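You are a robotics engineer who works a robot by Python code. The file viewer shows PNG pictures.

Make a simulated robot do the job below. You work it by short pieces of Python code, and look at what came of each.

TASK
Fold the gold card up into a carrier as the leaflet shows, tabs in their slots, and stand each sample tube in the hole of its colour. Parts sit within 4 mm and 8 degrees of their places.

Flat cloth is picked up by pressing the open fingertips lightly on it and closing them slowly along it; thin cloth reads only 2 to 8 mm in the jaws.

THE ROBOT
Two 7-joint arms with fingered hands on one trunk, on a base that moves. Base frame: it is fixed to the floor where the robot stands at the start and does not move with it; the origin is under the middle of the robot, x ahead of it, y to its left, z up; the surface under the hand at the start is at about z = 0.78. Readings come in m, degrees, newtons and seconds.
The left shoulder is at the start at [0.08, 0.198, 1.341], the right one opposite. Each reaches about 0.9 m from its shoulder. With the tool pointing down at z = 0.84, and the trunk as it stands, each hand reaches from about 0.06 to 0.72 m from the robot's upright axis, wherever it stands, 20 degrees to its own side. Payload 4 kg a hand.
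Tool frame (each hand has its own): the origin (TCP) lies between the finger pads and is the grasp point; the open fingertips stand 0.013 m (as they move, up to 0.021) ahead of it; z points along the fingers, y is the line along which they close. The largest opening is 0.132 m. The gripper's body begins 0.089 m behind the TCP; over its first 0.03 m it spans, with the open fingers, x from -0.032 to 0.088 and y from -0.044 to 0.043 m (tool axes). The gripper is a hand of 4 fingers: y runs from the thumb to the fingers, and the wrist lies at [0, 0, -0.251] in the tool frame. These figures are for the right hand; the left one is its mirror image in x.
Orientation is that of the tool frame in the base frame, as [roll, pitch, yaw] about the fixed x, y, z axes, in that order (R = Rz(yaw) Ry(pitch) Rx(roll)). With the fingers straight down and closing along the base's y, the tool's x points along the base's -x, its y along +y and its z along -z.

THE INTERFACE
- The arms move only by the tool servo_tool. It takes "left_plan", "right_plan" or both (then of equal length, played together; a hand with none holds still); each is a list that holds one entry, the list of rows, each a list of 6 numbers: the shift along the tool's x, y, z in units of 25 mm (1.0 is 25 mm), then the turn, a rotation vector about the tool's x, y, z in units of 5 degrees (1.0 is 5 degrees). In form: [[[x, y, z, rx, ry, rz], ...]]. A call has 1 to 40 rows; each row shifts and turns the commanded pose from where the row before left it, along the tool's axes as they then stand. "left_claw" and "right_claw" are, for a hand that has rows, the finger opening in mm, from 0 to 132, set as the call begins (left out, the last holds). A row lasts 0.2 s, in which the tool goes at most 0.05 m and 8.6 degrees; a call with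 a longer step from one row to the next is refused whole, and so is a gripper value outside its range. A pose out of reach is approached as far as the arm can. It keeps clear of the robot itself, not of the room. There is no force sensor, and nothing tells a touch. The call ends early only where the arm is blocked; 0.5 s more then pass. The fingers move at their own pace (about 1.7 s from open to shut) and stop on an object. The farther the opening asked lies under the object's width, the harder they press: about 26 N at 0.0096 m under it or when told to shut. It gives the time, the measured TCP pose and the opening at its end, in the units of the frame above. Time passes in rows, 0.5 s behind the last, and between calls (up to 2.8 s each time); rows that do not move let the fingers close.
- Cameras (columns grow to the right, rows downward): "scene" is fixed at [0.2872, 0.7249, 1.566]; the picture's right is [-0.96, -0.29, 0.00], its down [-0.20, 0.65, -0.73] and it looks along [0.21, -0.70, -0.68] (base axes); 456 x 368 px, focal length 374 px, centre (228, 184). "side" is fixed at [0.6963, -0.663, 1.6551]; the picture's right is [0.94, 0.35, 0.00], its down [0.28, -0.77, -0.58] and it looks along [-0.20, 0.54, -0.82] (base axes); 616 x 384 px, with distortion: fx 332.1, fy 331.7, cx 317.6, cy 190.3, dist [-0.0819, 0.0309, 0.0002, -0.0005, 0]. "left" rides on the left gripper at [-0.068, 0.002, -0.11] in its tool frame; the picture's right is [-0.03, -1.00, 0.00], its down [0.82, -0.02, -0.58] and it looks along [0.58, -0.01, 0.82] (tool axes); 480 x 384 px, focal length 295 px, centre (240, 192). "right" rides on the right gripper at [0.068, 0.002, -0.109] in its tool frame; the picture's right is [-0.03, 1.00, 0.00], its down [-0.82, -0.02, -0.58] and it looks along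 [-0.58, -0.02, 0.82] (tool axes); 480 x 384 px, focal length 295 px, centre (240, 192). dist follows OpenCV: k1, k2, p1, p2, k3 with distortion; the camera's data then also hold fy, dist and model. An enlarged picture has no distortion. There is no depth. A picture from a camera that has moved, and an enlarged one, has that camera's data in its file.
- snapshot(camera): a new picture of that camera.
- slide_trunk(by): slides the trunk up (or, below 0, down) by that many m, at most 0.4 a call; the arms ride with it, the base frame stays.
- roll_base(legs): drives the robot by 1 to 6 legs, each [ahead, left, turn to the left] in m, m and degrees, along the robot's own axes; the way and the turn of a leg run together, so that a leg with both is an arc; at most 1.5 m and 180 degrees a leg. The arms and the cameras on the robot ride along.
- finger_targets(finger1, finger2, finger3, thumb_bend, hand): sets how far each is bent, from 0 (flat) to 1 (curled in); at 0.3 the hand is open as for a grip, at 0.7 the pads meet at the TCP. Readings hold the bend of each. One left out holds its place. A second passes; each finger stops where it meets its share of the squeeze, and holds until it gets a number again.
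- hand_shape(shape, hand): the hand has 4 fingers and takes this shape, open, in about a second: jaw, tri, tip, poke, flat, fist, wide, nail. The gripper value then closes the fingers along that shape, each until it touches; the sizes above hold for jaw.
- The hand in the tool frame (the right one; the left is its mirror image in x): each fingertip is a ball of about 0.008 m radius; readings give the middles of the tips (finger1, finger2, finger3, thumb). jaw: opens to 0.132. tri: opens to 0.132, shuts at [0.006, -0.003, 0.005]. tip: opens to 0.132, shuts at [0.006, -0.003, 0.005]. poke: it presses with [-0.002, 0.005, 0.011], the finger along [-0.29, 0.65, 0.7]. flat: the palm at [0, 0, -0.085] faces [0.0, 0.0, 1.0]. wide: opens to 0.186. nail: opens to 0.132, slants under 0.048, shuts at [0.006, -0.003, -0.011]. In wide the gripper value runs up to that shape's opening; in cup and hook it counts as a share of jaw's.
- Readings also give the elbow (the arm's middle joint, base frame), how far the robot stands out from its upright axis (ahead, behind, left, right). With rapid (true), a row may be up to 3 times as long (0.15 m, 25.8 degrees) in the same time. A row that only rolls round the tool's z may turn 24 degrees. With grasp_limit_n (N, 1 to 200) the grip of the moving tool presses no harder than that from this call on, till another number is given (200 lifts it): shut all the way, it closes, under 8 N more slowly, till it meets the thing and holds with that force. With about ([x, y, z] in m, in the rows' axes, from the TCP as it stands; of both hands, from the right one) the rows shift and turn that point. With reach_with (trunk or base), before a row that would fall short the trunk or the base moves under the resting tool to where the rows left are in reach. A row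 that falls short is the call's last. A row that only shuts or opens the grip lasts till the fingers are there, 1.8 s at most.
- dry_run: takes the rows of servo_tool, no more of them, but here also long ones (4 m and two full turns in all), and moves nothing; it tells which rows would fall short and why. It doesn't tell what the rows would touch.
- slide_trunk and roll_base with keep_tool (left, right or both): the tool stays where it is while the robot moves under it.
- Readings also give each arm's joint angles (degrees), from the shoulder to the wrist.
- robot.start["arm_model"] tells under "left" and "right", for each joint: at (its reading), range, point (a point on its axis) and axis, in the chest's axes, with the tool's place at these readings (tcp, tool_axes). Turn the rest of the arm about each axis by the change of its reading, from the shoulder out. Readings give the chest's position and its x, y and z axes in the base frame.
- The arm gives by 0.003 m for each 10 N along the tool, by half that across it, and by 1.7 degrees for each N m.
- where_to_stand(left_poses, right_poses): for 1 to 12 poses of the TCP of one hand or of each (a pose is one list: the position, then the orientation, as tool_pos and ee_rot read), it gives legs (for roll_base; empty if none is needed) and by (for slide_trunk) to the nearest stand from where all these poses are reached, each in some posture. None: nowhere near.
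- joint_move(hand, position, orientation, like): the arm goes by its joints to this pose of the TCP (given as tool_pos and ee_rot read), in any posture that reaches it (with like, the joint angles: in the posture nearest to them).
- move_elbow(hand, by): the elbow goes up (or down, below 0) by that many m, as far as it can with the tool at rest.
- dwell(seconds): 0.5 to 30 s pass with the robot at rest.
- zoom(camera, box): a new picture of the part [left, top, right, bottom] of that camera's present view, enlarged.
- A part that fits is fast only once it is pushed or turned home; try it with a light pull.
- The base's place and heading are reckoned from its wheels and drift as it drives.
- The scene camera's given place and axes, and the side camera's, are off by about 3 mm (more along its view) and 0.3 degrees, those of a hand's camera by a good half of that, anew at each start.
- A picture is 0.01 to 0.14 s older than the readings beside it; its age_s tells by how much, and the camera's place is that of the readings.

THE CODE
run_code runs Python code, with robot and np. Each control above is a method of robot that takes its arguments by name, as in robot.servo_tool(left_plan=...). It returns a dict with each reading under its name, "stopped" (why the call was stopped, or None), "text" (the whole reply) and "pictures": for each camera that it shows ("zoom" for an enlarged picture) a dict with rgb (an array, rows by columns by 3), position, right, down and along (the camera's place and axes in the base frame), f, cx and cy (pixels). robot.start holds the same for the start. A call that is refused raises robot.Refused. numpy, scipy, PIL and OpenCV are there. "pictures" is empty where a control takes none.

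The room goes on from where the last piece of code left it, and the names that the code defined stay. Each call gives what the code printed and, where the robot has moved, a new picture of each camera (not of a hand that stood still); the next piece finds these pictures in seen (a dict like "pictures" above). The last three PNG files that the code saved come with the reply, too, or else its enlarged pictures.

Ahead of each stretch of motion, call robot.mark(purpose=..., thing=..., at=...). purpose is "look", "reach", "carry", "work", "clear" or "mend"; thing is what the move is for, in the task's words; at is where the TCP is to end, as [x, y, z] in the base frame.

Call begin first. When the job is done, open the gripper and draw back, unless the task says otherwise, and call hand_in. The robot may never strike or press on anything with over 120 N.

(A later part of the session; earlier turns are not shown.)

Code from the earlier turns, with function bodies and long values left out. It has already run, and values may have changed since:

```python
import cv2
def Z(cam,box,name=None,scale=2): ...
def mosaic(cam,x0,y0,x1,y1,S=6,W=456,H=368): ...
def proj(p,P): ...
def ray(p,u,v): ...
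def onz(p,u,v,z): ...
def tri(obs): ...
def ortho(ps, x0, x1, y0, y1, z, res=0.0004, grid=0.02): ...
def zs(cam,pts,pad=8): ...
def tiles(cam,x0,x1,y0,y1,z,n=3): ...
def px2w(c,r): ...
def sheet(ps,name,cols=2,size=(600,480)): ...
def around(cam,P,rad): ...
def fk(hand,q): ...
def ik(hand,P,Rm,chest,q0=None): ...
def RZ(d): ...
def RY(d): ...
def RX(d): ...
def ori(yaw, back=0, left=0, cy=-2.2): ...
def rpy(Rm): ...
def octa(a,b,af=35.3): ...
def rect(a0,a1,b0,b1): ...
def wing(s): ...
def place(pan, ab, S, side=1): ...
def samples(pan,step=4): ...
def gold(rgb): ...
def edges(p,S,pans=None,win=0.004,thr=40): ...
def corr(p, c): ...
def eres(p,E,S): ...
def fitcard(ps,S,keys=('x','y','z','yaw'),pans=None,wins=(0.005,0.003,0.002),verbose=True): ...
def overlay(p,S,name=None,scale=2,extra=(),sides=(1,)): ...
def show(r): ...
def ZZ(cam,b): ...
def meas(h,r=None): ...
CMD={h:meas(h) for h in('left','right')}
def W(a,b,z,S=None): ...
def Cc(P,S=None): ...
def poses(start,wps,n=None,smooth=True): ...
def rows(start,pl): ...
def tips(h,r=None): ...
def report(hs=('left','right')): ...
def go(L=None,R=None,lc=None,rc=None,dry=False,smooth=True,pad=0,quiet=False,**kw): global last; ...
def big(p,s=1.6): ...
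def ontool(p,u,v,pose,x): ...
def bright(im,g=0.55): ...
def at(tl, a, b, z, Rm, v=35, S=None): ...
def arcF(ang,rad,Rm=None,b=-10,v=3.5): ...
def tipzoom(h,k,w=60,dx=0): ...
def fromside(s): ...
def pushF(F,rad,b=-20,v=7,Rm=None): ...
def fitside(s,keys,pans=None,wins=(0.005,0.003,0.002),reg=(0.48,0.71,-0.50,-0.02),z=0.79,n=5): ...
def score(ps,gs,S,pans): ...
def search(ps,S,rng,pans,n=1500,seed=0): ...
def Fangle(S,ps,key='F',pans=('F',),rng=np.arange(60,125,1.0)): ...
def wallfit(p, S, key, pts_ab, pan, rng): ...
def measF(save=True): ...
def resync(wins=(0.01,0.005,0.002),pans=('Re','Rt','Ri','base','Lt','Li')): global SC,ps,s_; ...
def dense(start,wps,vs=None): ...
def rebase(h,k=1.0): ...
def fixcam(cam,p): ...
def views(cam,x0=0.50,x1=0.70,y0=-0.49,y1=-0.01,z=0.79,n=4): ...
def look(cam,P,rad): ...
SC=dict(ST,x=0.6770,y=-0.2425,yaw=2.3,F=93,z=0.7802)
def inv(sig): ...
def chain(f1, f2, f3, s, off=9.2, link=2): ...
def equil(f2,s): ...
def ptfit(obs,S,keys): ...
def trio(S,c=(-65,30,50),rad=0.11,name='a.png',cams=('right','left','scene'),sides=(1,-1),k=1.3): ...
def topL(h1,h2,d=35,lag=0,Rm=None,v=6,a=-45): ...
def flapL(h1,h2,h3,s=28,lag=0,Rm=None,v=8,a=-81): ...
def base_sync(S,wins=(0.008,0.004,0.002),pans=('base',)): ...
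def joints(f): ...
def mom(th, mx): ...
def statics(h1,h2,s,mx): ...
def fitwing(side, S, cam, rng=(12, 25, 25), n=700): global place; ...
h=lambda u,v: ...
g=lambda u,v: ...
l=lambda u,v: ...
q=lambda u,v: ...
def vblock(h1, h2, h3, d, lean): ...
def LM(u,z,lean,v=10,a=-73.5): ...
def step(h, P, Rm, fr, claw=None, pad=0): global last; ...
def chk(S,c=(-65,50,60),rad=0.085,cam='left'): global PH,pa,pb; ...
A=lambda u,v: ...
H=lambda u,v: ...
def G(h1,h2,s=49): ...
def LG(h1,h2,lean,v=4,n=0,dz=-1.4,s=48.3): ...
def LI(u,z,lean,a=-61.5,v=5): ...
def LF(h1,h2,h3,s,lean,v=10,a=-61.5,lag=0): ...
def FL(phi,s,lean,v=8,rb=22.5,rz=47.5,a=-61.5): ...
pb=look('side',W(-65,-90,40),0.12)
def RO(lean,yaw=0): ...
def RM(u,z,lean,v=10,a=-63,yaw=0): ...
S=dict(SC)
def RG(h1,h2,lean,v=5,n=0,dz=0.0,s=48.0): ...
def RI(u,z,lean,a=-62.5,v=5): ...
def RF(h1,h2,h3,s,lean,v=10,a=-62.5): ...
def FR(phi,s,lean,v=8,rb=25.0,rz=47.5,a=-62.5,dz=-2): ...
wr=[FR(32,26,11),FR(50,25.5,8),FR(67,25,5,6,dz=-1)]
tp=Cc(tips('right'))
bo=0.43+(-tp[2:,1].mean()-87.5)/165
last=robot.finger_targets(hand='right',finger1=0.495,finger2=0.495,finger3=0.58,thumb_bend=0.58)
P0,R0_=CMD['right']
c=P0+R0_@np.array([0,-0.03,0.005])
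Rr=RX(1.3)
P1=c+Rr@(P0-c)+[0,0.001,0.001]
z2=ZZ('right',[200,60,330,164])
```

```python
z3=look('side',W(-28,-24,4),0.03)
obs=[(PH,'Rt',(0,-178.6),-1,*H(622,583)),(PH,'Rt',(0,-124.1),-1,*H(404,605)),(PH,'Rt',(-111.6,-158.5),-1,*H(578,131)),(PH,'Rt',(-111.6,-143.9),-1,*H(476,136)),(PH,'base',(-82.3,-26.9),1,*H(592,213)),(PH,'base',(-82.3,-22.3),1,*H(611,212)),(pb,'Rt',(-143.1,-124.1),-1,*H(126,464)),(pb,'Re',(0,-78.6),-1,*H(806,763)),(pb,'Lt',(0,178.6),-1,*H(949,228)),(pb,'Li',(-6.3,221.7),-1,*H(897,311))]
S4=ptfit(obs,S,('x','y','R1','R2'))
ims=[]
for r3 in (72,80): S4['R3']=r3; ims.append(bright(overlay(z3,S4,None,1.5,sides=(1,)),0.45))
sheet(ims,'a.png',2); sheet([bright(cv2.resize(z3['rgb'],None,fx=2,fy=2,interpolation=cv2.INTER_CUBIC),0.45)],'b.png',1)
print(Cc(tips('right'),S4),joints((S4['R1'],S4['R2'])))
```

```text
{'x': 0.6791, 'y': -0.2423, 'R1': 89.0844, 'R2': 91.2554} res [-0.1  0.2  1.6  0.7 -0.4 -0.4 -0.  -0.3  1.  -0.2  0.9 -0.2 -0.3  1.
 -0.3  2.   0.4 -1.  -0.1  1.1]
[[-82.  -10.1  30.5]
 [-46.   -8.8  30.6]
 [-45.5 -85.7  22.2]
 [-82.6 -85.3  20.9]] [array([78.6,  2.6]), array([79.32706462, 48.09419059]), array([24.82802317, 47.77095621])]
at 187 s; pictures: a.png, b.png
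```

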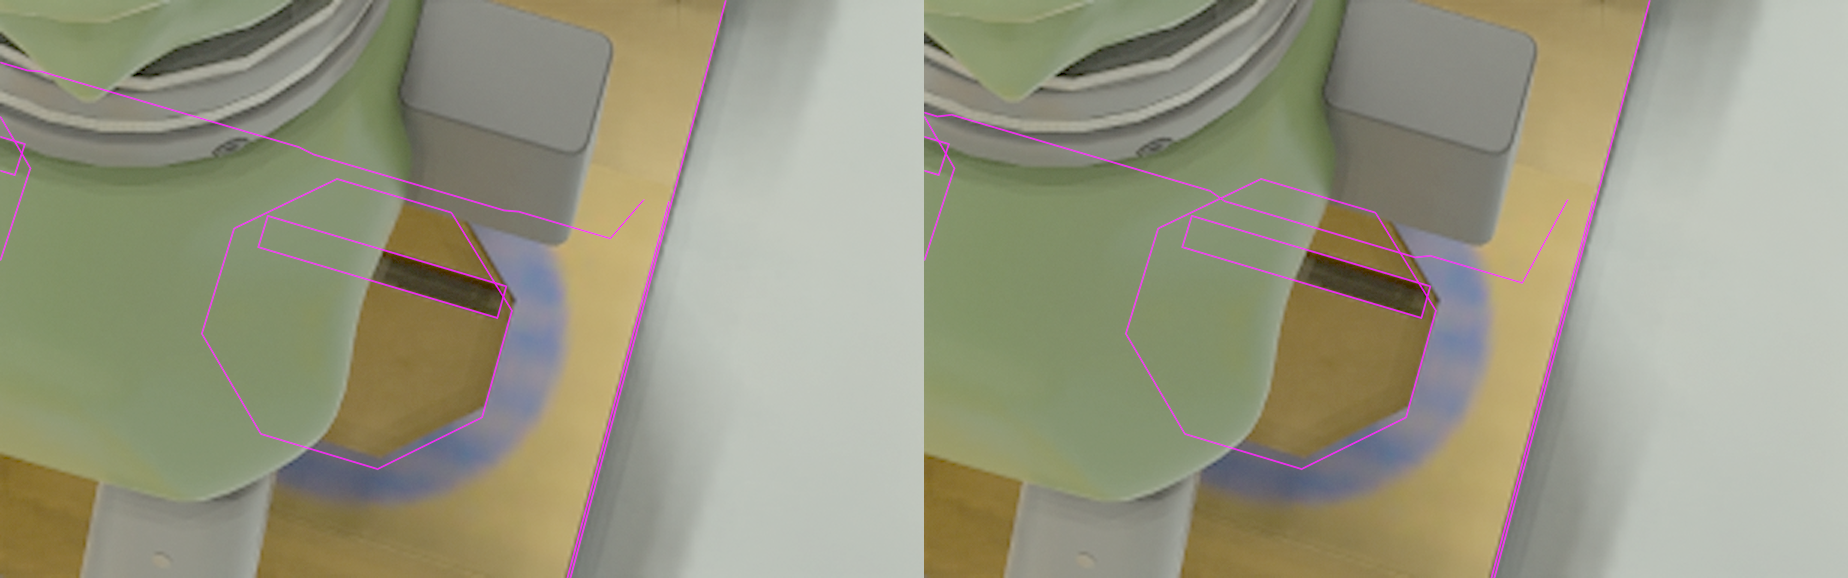

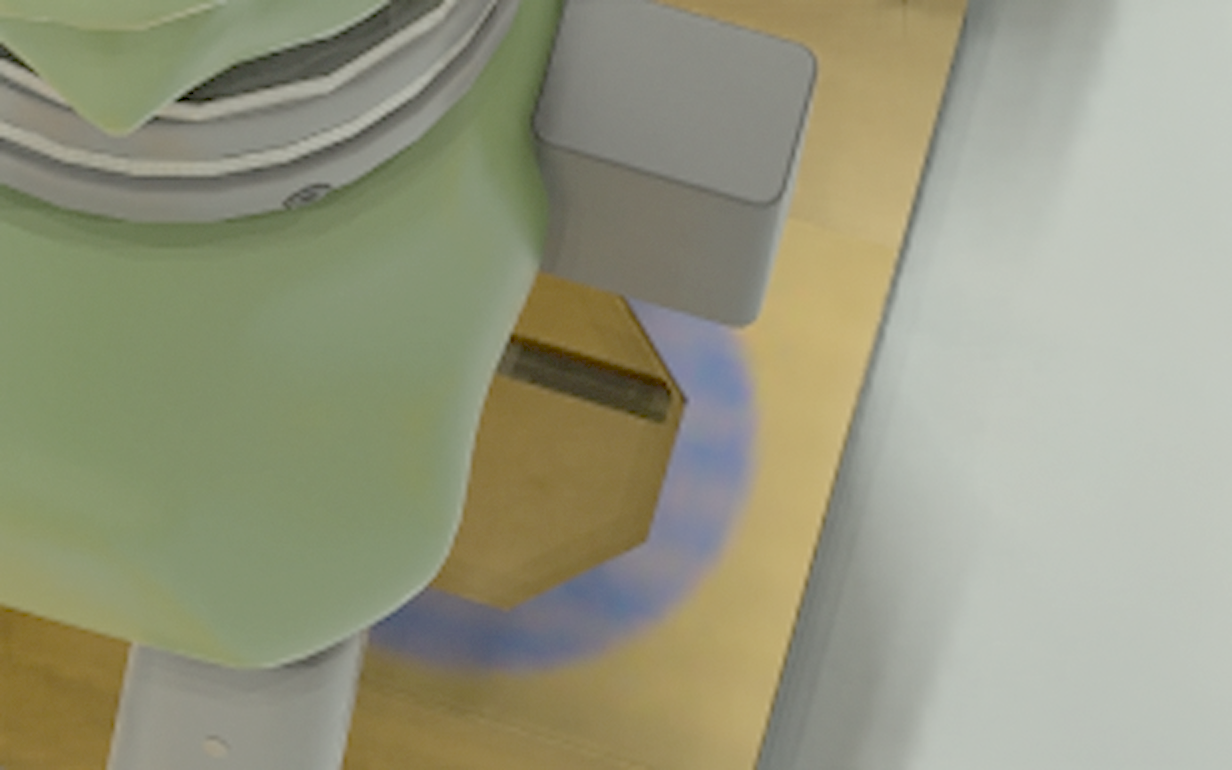

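```python
P0,R0_=CMD['right']; c=P0+R0_@np.array([0,-0.03,0.005]); Rr=RX(1.6)
P1=c+Rr@(P0-c)+[0,0,0.0005]
step('right',P1,Rr@R0_,[0.5,1.0]); print(last['right_bend'])
last=robot.finger_targets(hand='right',finger1=0.497,finger2=0.497,finger3=0.585,thumb_bend=0.585); report(); print(last['right_bend'])
S.update(x=S4['x'],y=S4['y']); chk(S,c=(-65,-20,30),rad=0.085,cam='right')
z2=ZZ('right',[200,60,330,164]); z3=look('side',W(-28,-24,4),0.03)
sheet([bright(cv2.resize(z2['rgb'],None,fx=1.7,fy=1.7,interpolation=cv2.INTER_CUBIC),0.45),bright(cv2.resize(z3['rgb'],None,fx=1.6,fy=1.6,interpolation=cv2.INTER_CUBIC),0.45)],'c.png',2)
```

```text
None 187.4
right pos [ 0.6204 -0.3015  0.8097] err mm [1.  0.8 1.7] rot err [-0.2 -0.3  0.1] w 0.0582 q [-14.0, 17.0, 22.0, 62.0, 145.0, 123.0, 60.0]
    tips(card mm) [[-79.5, -13.5, 33.0], [-44.0, -14.3, 33.7], [-43.7, -86.5, 24.2], [-80.4, -86.6, 23.3]]
[0.47, 0.47, 0.58, 0.58]
left pos [ 0.6115 -0.1166  0.823 ] err mm [0.6 1.1 4. ] rot err [ 0.  -0.1  0. ] w 0.0887 q [2.0, 14.0, 17.0, 74.0, 152.0, 131.0, 47.0]
    tips(card mm) [[-80.7, 74.3, 58.1], [-44.7, 74.2, 57.9], [-44.5, 174.6, 23.5], [-81.2, 174.4, 22.8]]
right pos [ 0.6204 -0.301   0.8096] err mm [1.  1.3 1.6] rot err [-0.4 -0.3  0. ] w 0.0515 q [-14.0, 17.0, 22.0, 62.0, 145.0, 123.0, 60.0]
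    tips(card mm) [[-79.4, -20.7, 31.5], [-43.6, -20.5, 32.0], [-43.2, -87.3, 23.9], [-79.5, -85.6, 22.7]]
[0.52, 0.52, 0.57, 0.59]
at 189 s; pictures: scene, right, side, a.png, b.png, c.png
```

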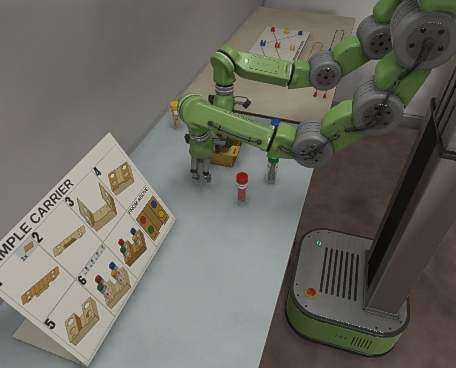

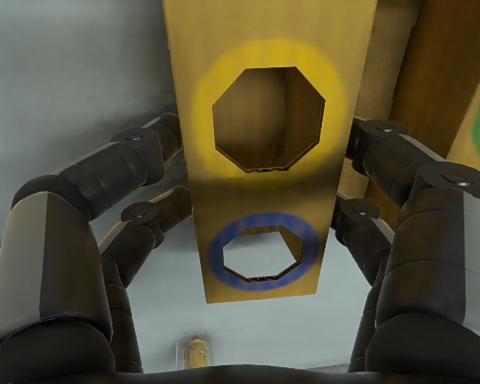

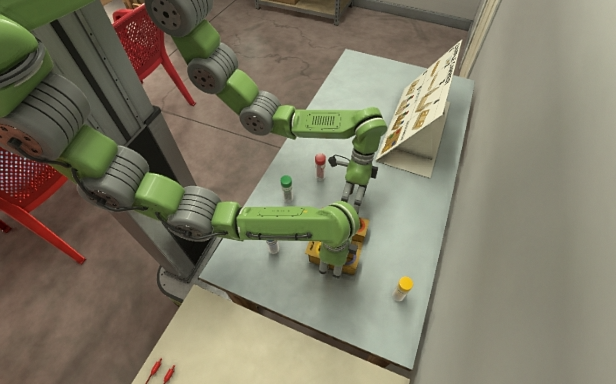

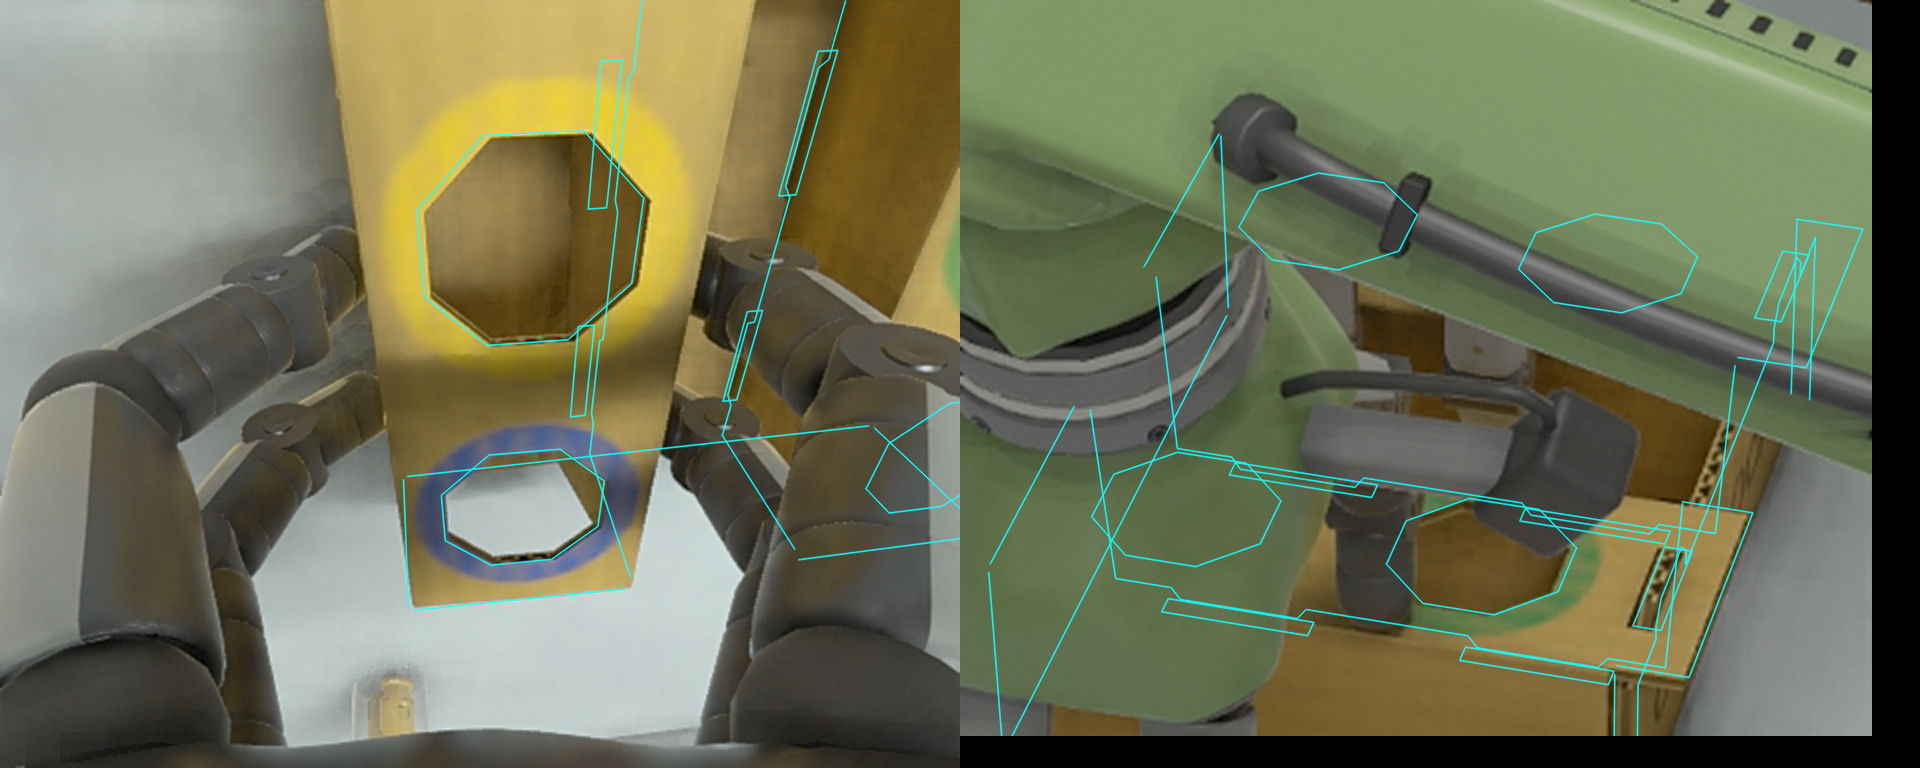

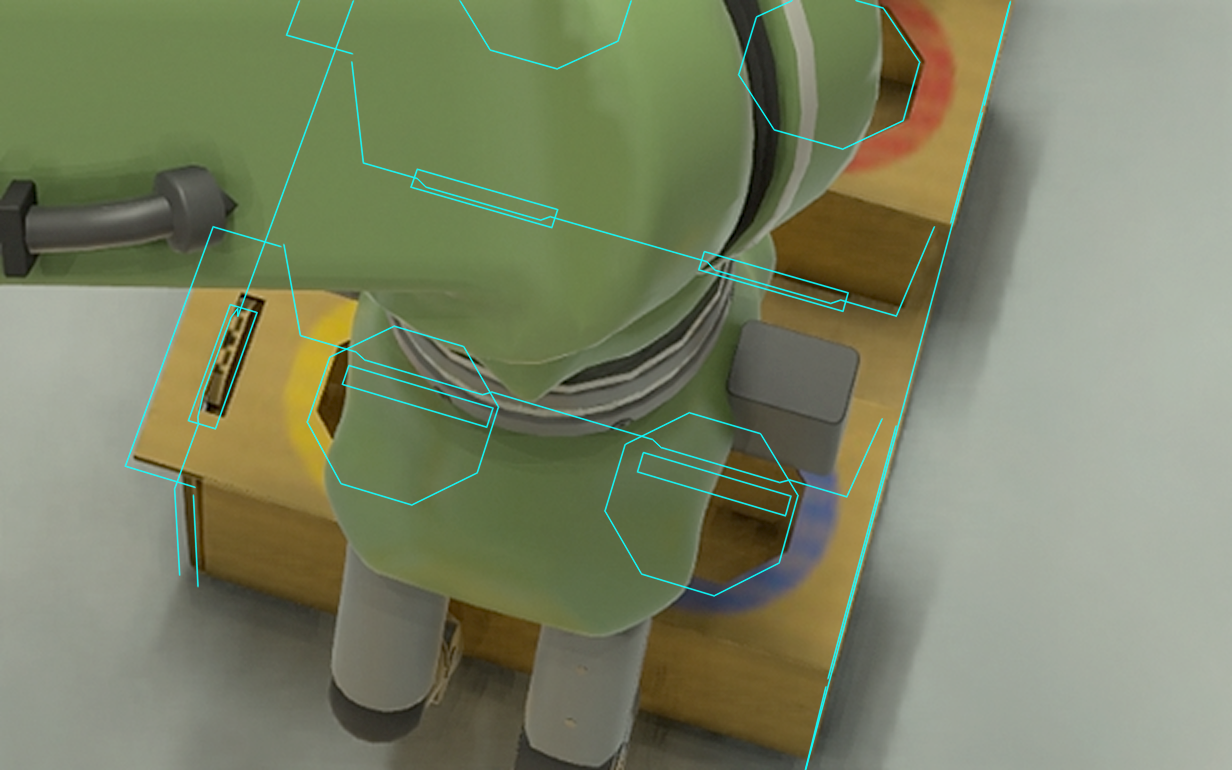

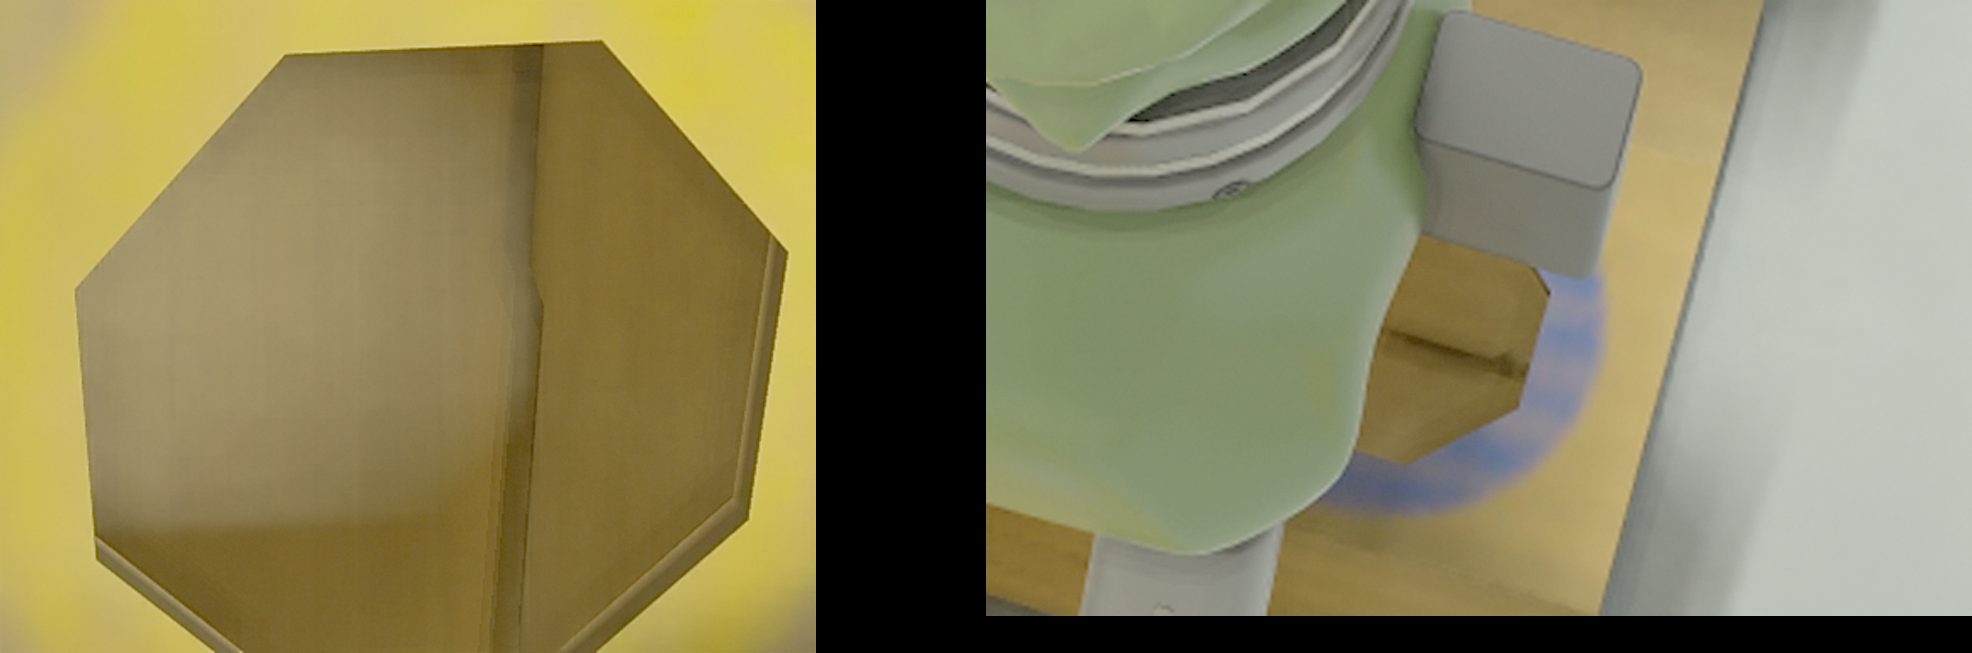

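```python
q17=lambda u,v:(u/1.7,v/1.7)
obs=[(PH,'Rt',(0,-178.6),-1,*H(632,588)),(PH,'Rt',(0,-124.1),-1,*H(413,607)),(PH,'Rt',(-111.6,-158.5),-1,*H(591,134)),(PH,'Rt',(-111.6,-143.9),-1,*H(488,137)),(PH,'Li',(-83,221.7),-1,*H(797,197)),(pb,'Rt',(-143.1,-124.1),-1,*H(133,456)),(pb,'Re',(0,-78.6),-1,*H(810,756)),(pb,'Lt',(0,178.6),-1,*H(950,225)),(pb,'Li',(-6.3,221.7),-1,*H(899,306)),(pb,'Re',(-128.5,-78.6),-1,*H(205,570)),
(z2,'Ri',(-83,-221.7),1,*q17(543,300)),(z2,'Ri',(-85,-224.5),1,*q17(530,266)),(PH,'Ri',(-6.3,-221.7),1,*H(560,464))]
S.update(R3=100); S4=ptfit(obs,S,('x','y','R1','R2','R3'))
J=joints((S4['R1'],S4['R2'])); t=np.radians(S4['R1']+S4['R2']+S4['R3']); tip=J[2]+45.9*np.array([np.cos(t),np.sin(t)])
print(Cc(tips('right'),S4),J,tip)
sheet([bright(overlay(z2,S4,None,1.7,sides=(1,)),0.45),bright(overlay(z3,S4,None,1.6,sides=(1,)),0.45)],'a.png',2)
```

```text
{'x': 0.6791, 'y': -0.2399, 'R1': 88.4488, 'R2': 89.0829, 'R3': 103.141} res [-0.3  0.6  1.2  0.7  0.1 -0.3  0.5 -0.1  0.4  0.1 -1.   1.  -0.4  1.2
  0.8 -2.4  0.1  0.1 -0.6  1.4  0.4  0.6  0.3  0.2 -0.9 -0.9]
[[-79.2 -20.5  31.5]
 [-43.4 -20.3  32. ]
 [-43.  -87.1  23.9]
 [-79.3 -85.4  22.7]] [array([78.6,  2.6]), array([79.83171081, 48.08332539]), array([25.38227522, 50.43044365])] [33.88285486  5.32445574]
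at 189 s; pictures: a.png
```

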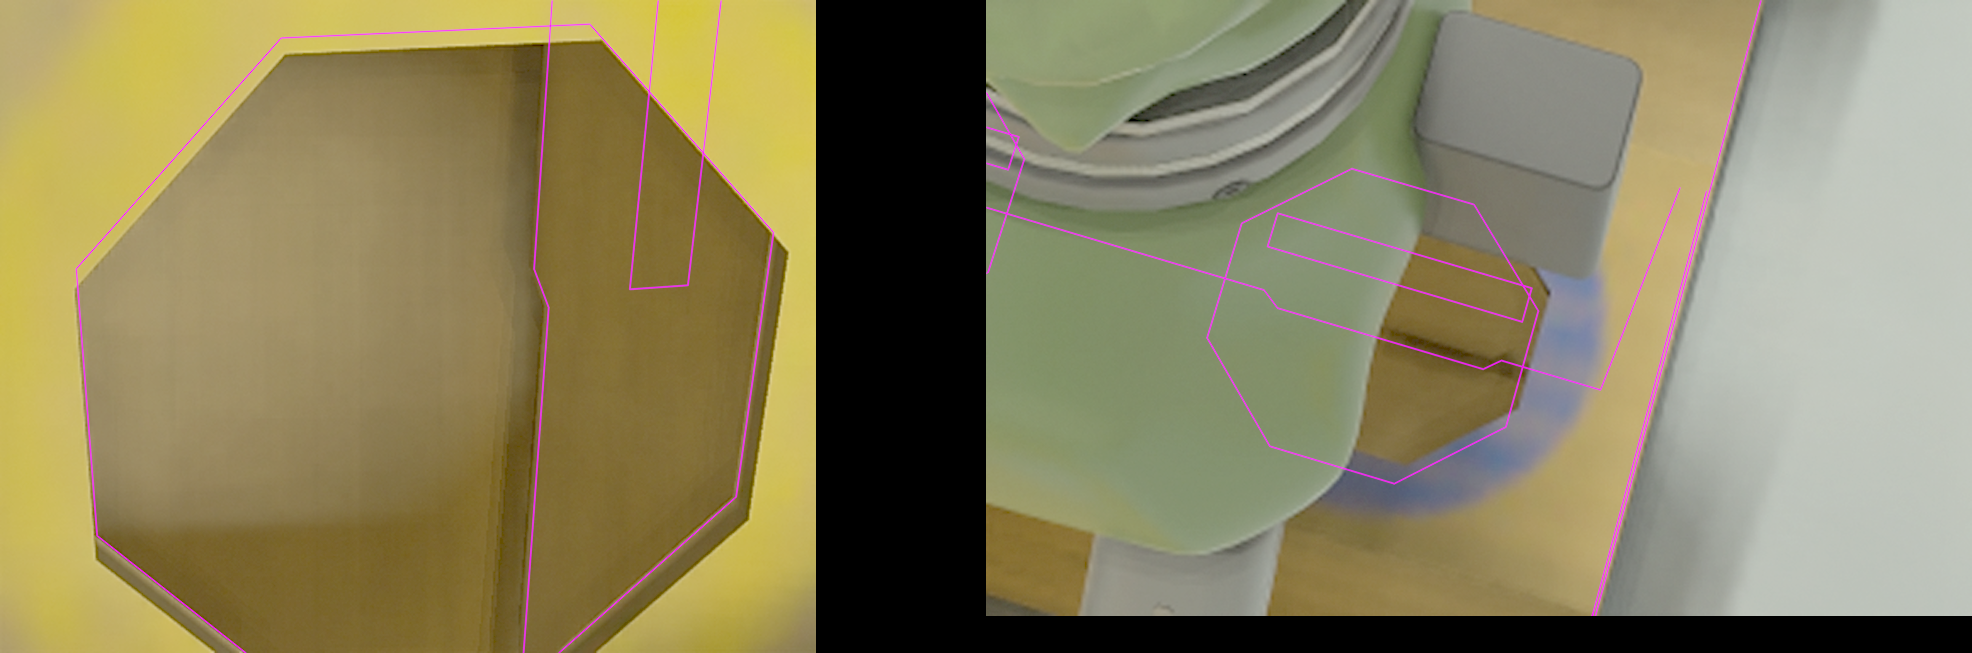

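```python
SC.update(x=S4['x'],y=S4['y']); S=dict(S4)
robot.mark(purpose='mend',thing='right inner wall of the gold card',at=CMD['right'][0].tolist())
last=robot.finger_targets(hand='right',finger1=0.492,finger2=0.492); report(); print(last['right_bend'])
def holeview(S):
    global z2,z3,PH
    PH=robot.snapshot(camera='right')['pictures']['right']
    z2=ZZ('right',[200,60,330,164]); z3=look('side',W(-28,-24,4),0.03)
    sheet([bright(overlay(z2,S,None,1.7,sides=(1,)),0.45),bright(overlay(z3,S,None,1.6,sides=(1,)),0.45)],'a.png',2)
    sheet([bright(cv2.resize(z2['rgb'],None,fx=1.7,fy=1.7,interpolation=cv2.INTER_CUBIC),0.45),bright(overlay(PH,S,None,2,sides=(-1,)),0.7)],'b.png',2)
S.update(R3=92); holeview(S)
```

```text
left pos [ 0.6123 -0.1184  0.8226] err mm [ 1.4 -0.7  3.6] rot err [ 0.  -0.1  0. ] w 0.0899 q [2.0, 14.0, 17.0, 74.0, 152.0, 131.0, 47.0]
    tips(card mm) [[-79.8, 72.8, 57.7], [-43.8, 72.7, 57.5], [-43.6, 173.0, 23.1], [-80.3, 172.8, 22.4]]
right pos [ 0.6207 -0.3011  0.81  ] err mm [1.3 1.2 2. ] rot err [-0.1 -0.2  0. ] w 0.0545 q [-14.0, 17.0, 22.0, 62.0, 145.0, 123.0, 60.0]
    tips(card mm) [[-78.6, -18.7, 33.3], [-42.6, -17.2, 33.6], [-42.9, -87.8, 23.9], [-79.5, -88.2, 24.8]]
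[0.51, 0.49, 0.57, 0.55]
at 191 s; pictures: scene, right, side, a.png, b.png
```

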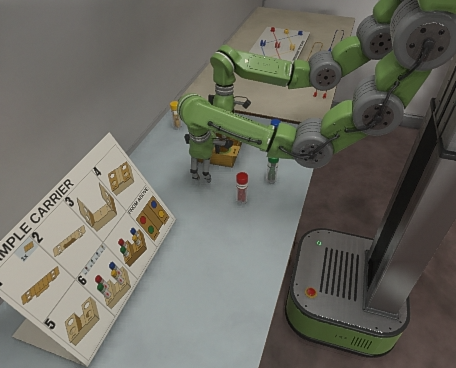

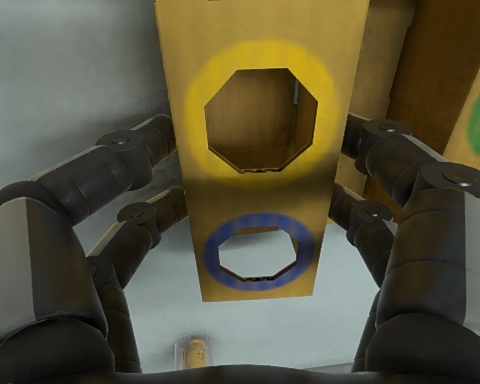

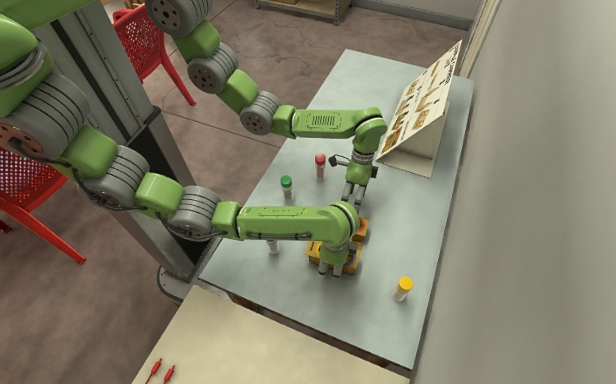

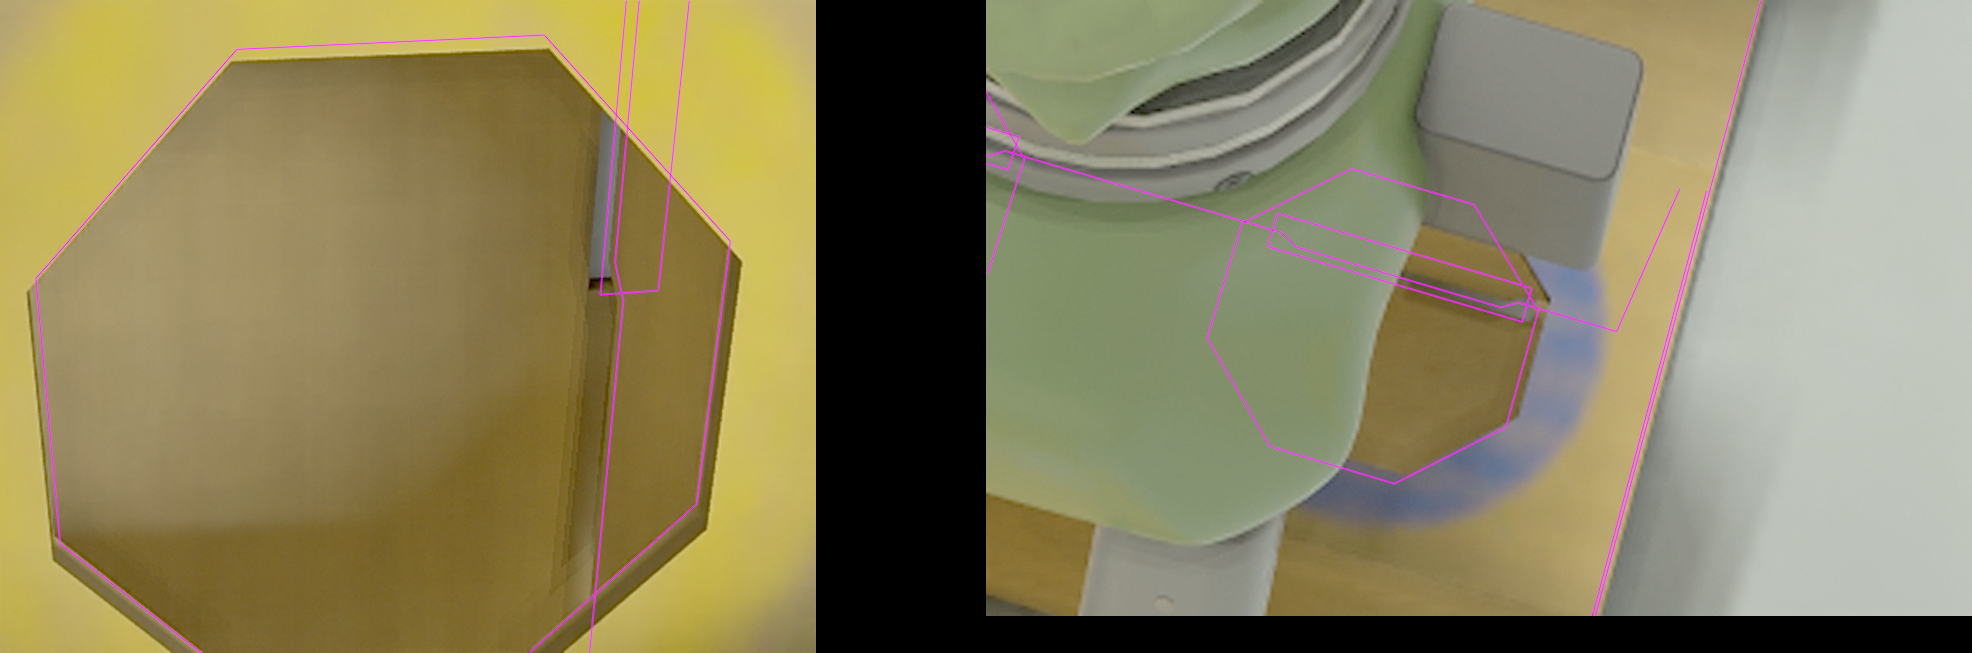

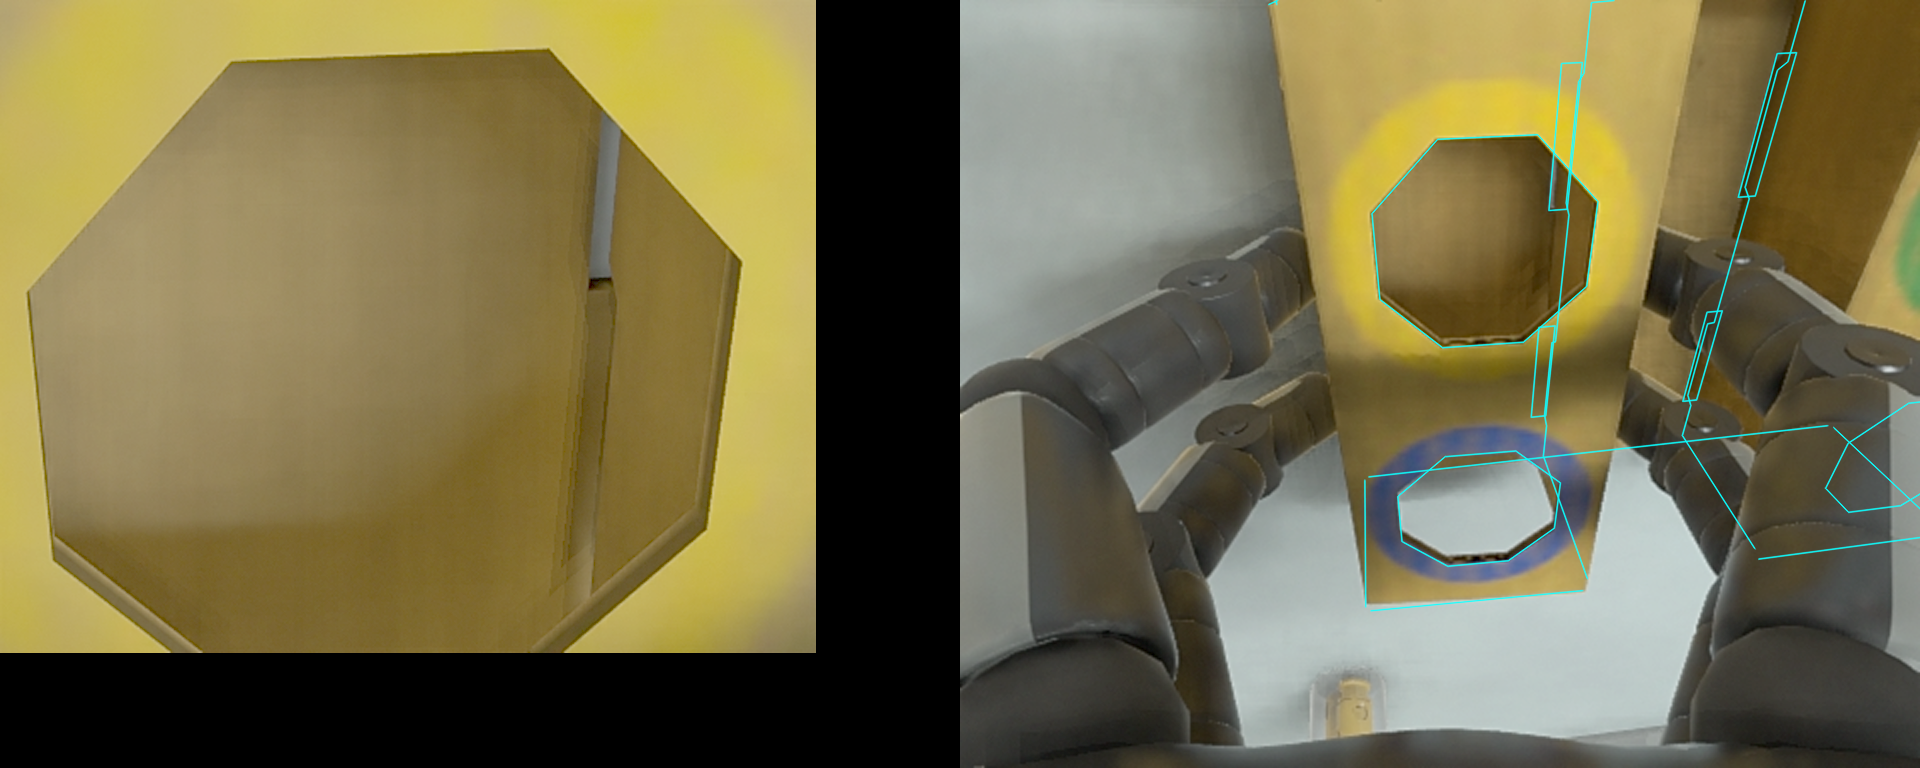

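```python
P0,R0_=CMD['right']; c=P0+R0_@np.array([0,-0.03,0.005]); Rr=RX(-3.6)
P1=c+Rr@(P0-c)+[0,-0.0006,-0.0012]
print(Cc(P0+R0_@np.array([0,0.04,0.005])),Cc(P1+Rr@R0_@np.array([0,0.04,0.005])))
robot.mark(purpose='work',thing='right inner wall of the gold card',at=P1.tolist())
step('right',P1,Rr@R0_,[0.25,0.5,0.75,1.0]); print(last['right_bend'])
S.update(R1=90,R2=90,R3=90); holeview(S)
```

```text
[-62.3 -19.5  31. ] [-62.3 -19.6  25.4]
None 191.6
right pos [ 0.6201 -0.3014  0.807 ] err mm [0.7 1.  2.1] rot err [ 0.3 -0.2 -0.3] w 0.0536 q [-15.0, 18.0, 22.0, 60.0, 142.0, 123.0, 61.0]
    tips(card mm) [[-79.5, -18.2, 27.5], [-43.0, -17.6, 28.3], [-43.8, -86.6, 20.7], [-80.6, -86.6, 23.1]]
[0.5, 0.49, 0.58, 0.56]
at 192 s; pictures: scene, right, side, a.png, b.png
```

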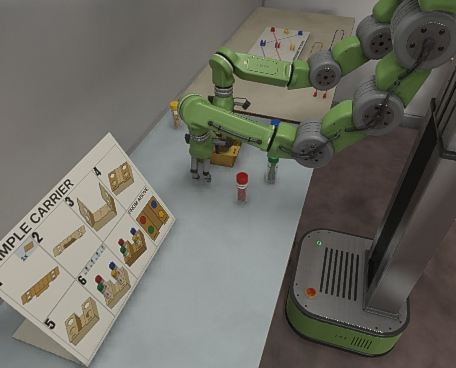

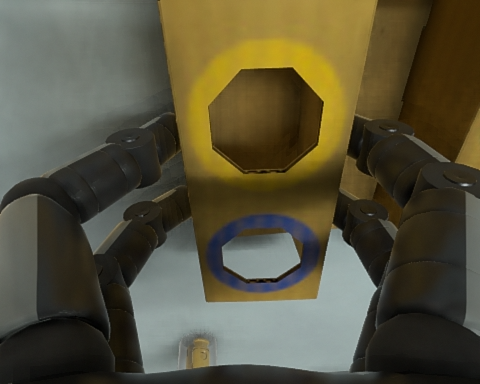

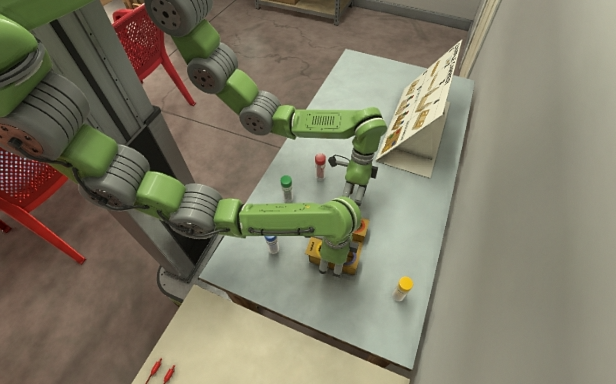

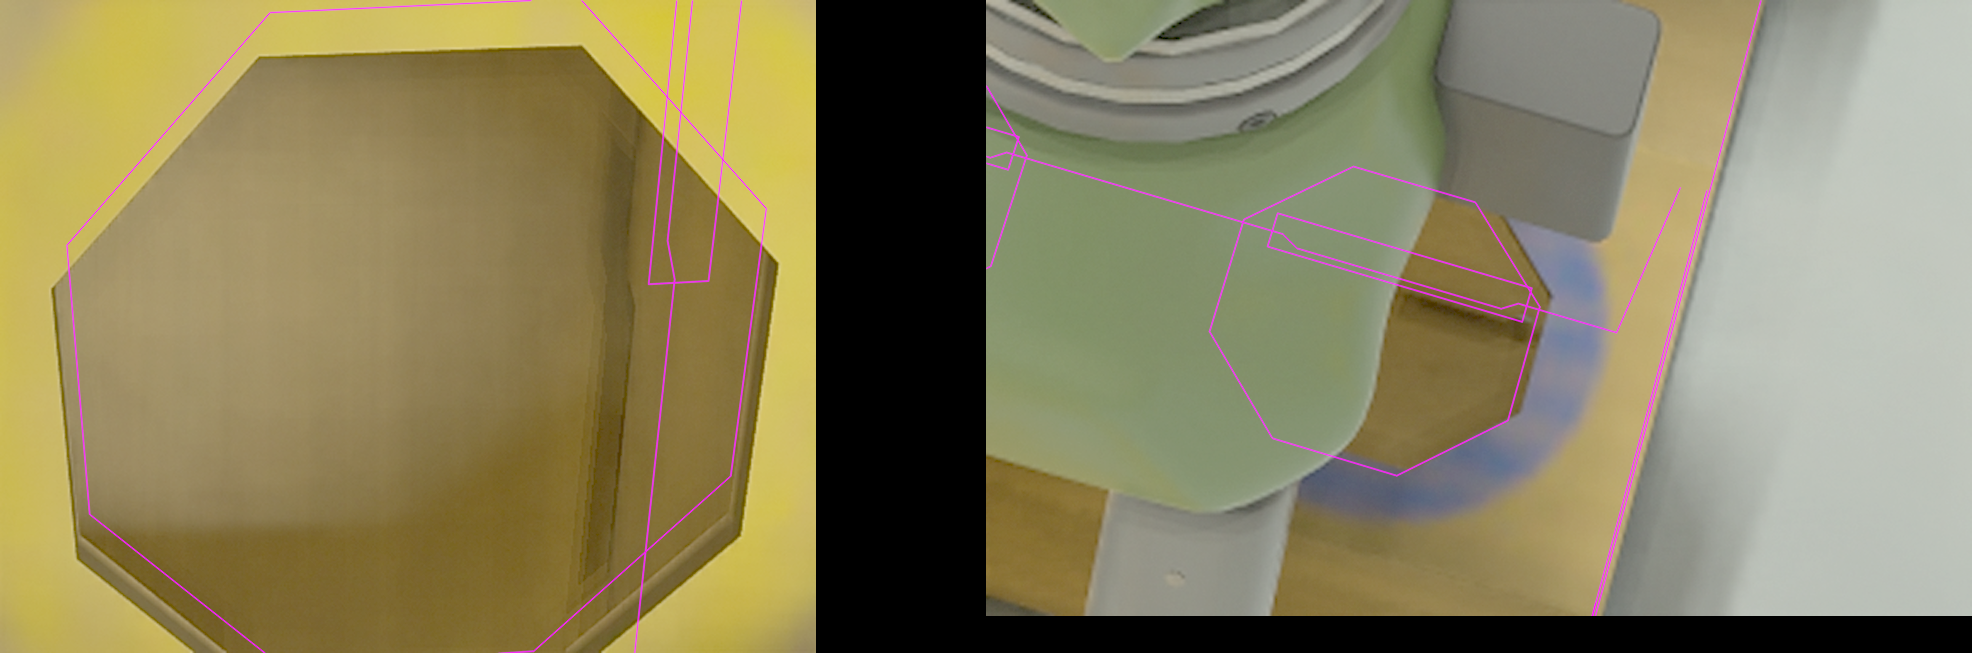

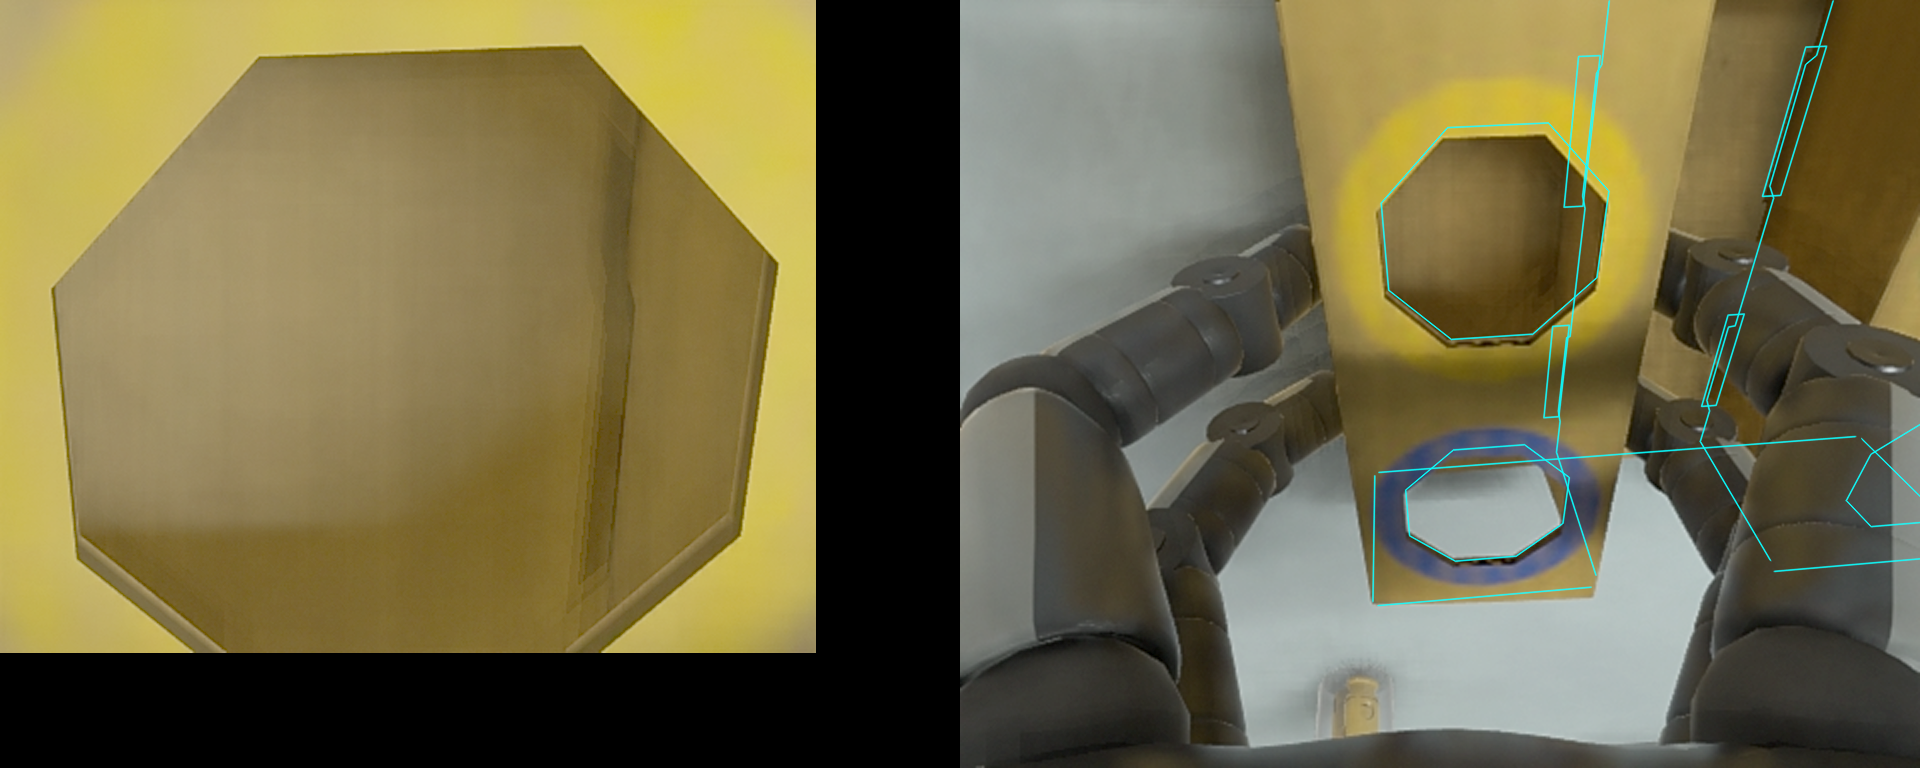

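```python
z4=look('side',W(-131,-55,45),0.04); pb=look('side',W(-65,-20,30),0.085)
obs=[(PH,'Rt',(0,-178.6),-1,*A(1594,596)),(PH,'Rt',(0,-124.1),-1,*A(1372,603)),(PH,'Rt',(-111.6,-158.5),-1,*A(1546,135)),(PH,'Rt',(-111.6,-143.9),-1,*A(1443,138)),
(z2,'Ri',(-83,-221.7),1,*q17(635,300)),(z2,'Ri',(-85,-224.5),1,*q17(627,266)),(PH,'Ri',(-6.3,-221.7),1,*A(1542,466)),(PH,'Li',(-83,221.7),-1,*A(1776,198))]
S4=ptfit(obs,S,('x','R1','R2','R3'))
J=joints((S4['R1'],S4['R2'])); t=np.radians(S4['R1']+S4['R2']+S4['R3']); tip=J[2]+45.9*np.array([np.cos(t),np.sin(t)]); print(J,tip)
sheet([bright(cv2.resize(z4['rgb'],None,fx=1.6,fy=1.6,interpolation=cv2.INTER_CUBIC),0.6),bright(overlay(z4,S4,None,1.6,sides=(-1,)),0.6)],'a.png',2)
sheet([bright(overlay(pb,S4,None,2,sides=(-1,)),0.6)],'b.png',1)
PL=robot.snapshot(camera='left')['pictures']['left']; sheet([bright(overlay(PL,S4,None,2,sides=(-1,)),0.6)],'c.png',1)
```

```text
{'x': 0.6795, 'R1': 89.179, 'R2': 87.1698, 'R3': 97.3992} res [-0.6  1.1  0.7  1.  -0.  -0.7 -0.  -0.7  0.3  0.3  0.2 -0.1 -0.6 -1.
 -0.7  0.4]
[array([78.6,  2.6]), array([79.25194374, 48.09532909]), array([24.86256365, 51.56596784])] [27.86299875  5.76414048]
at 192 s; pictures: a.png, b.png, c.png
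```

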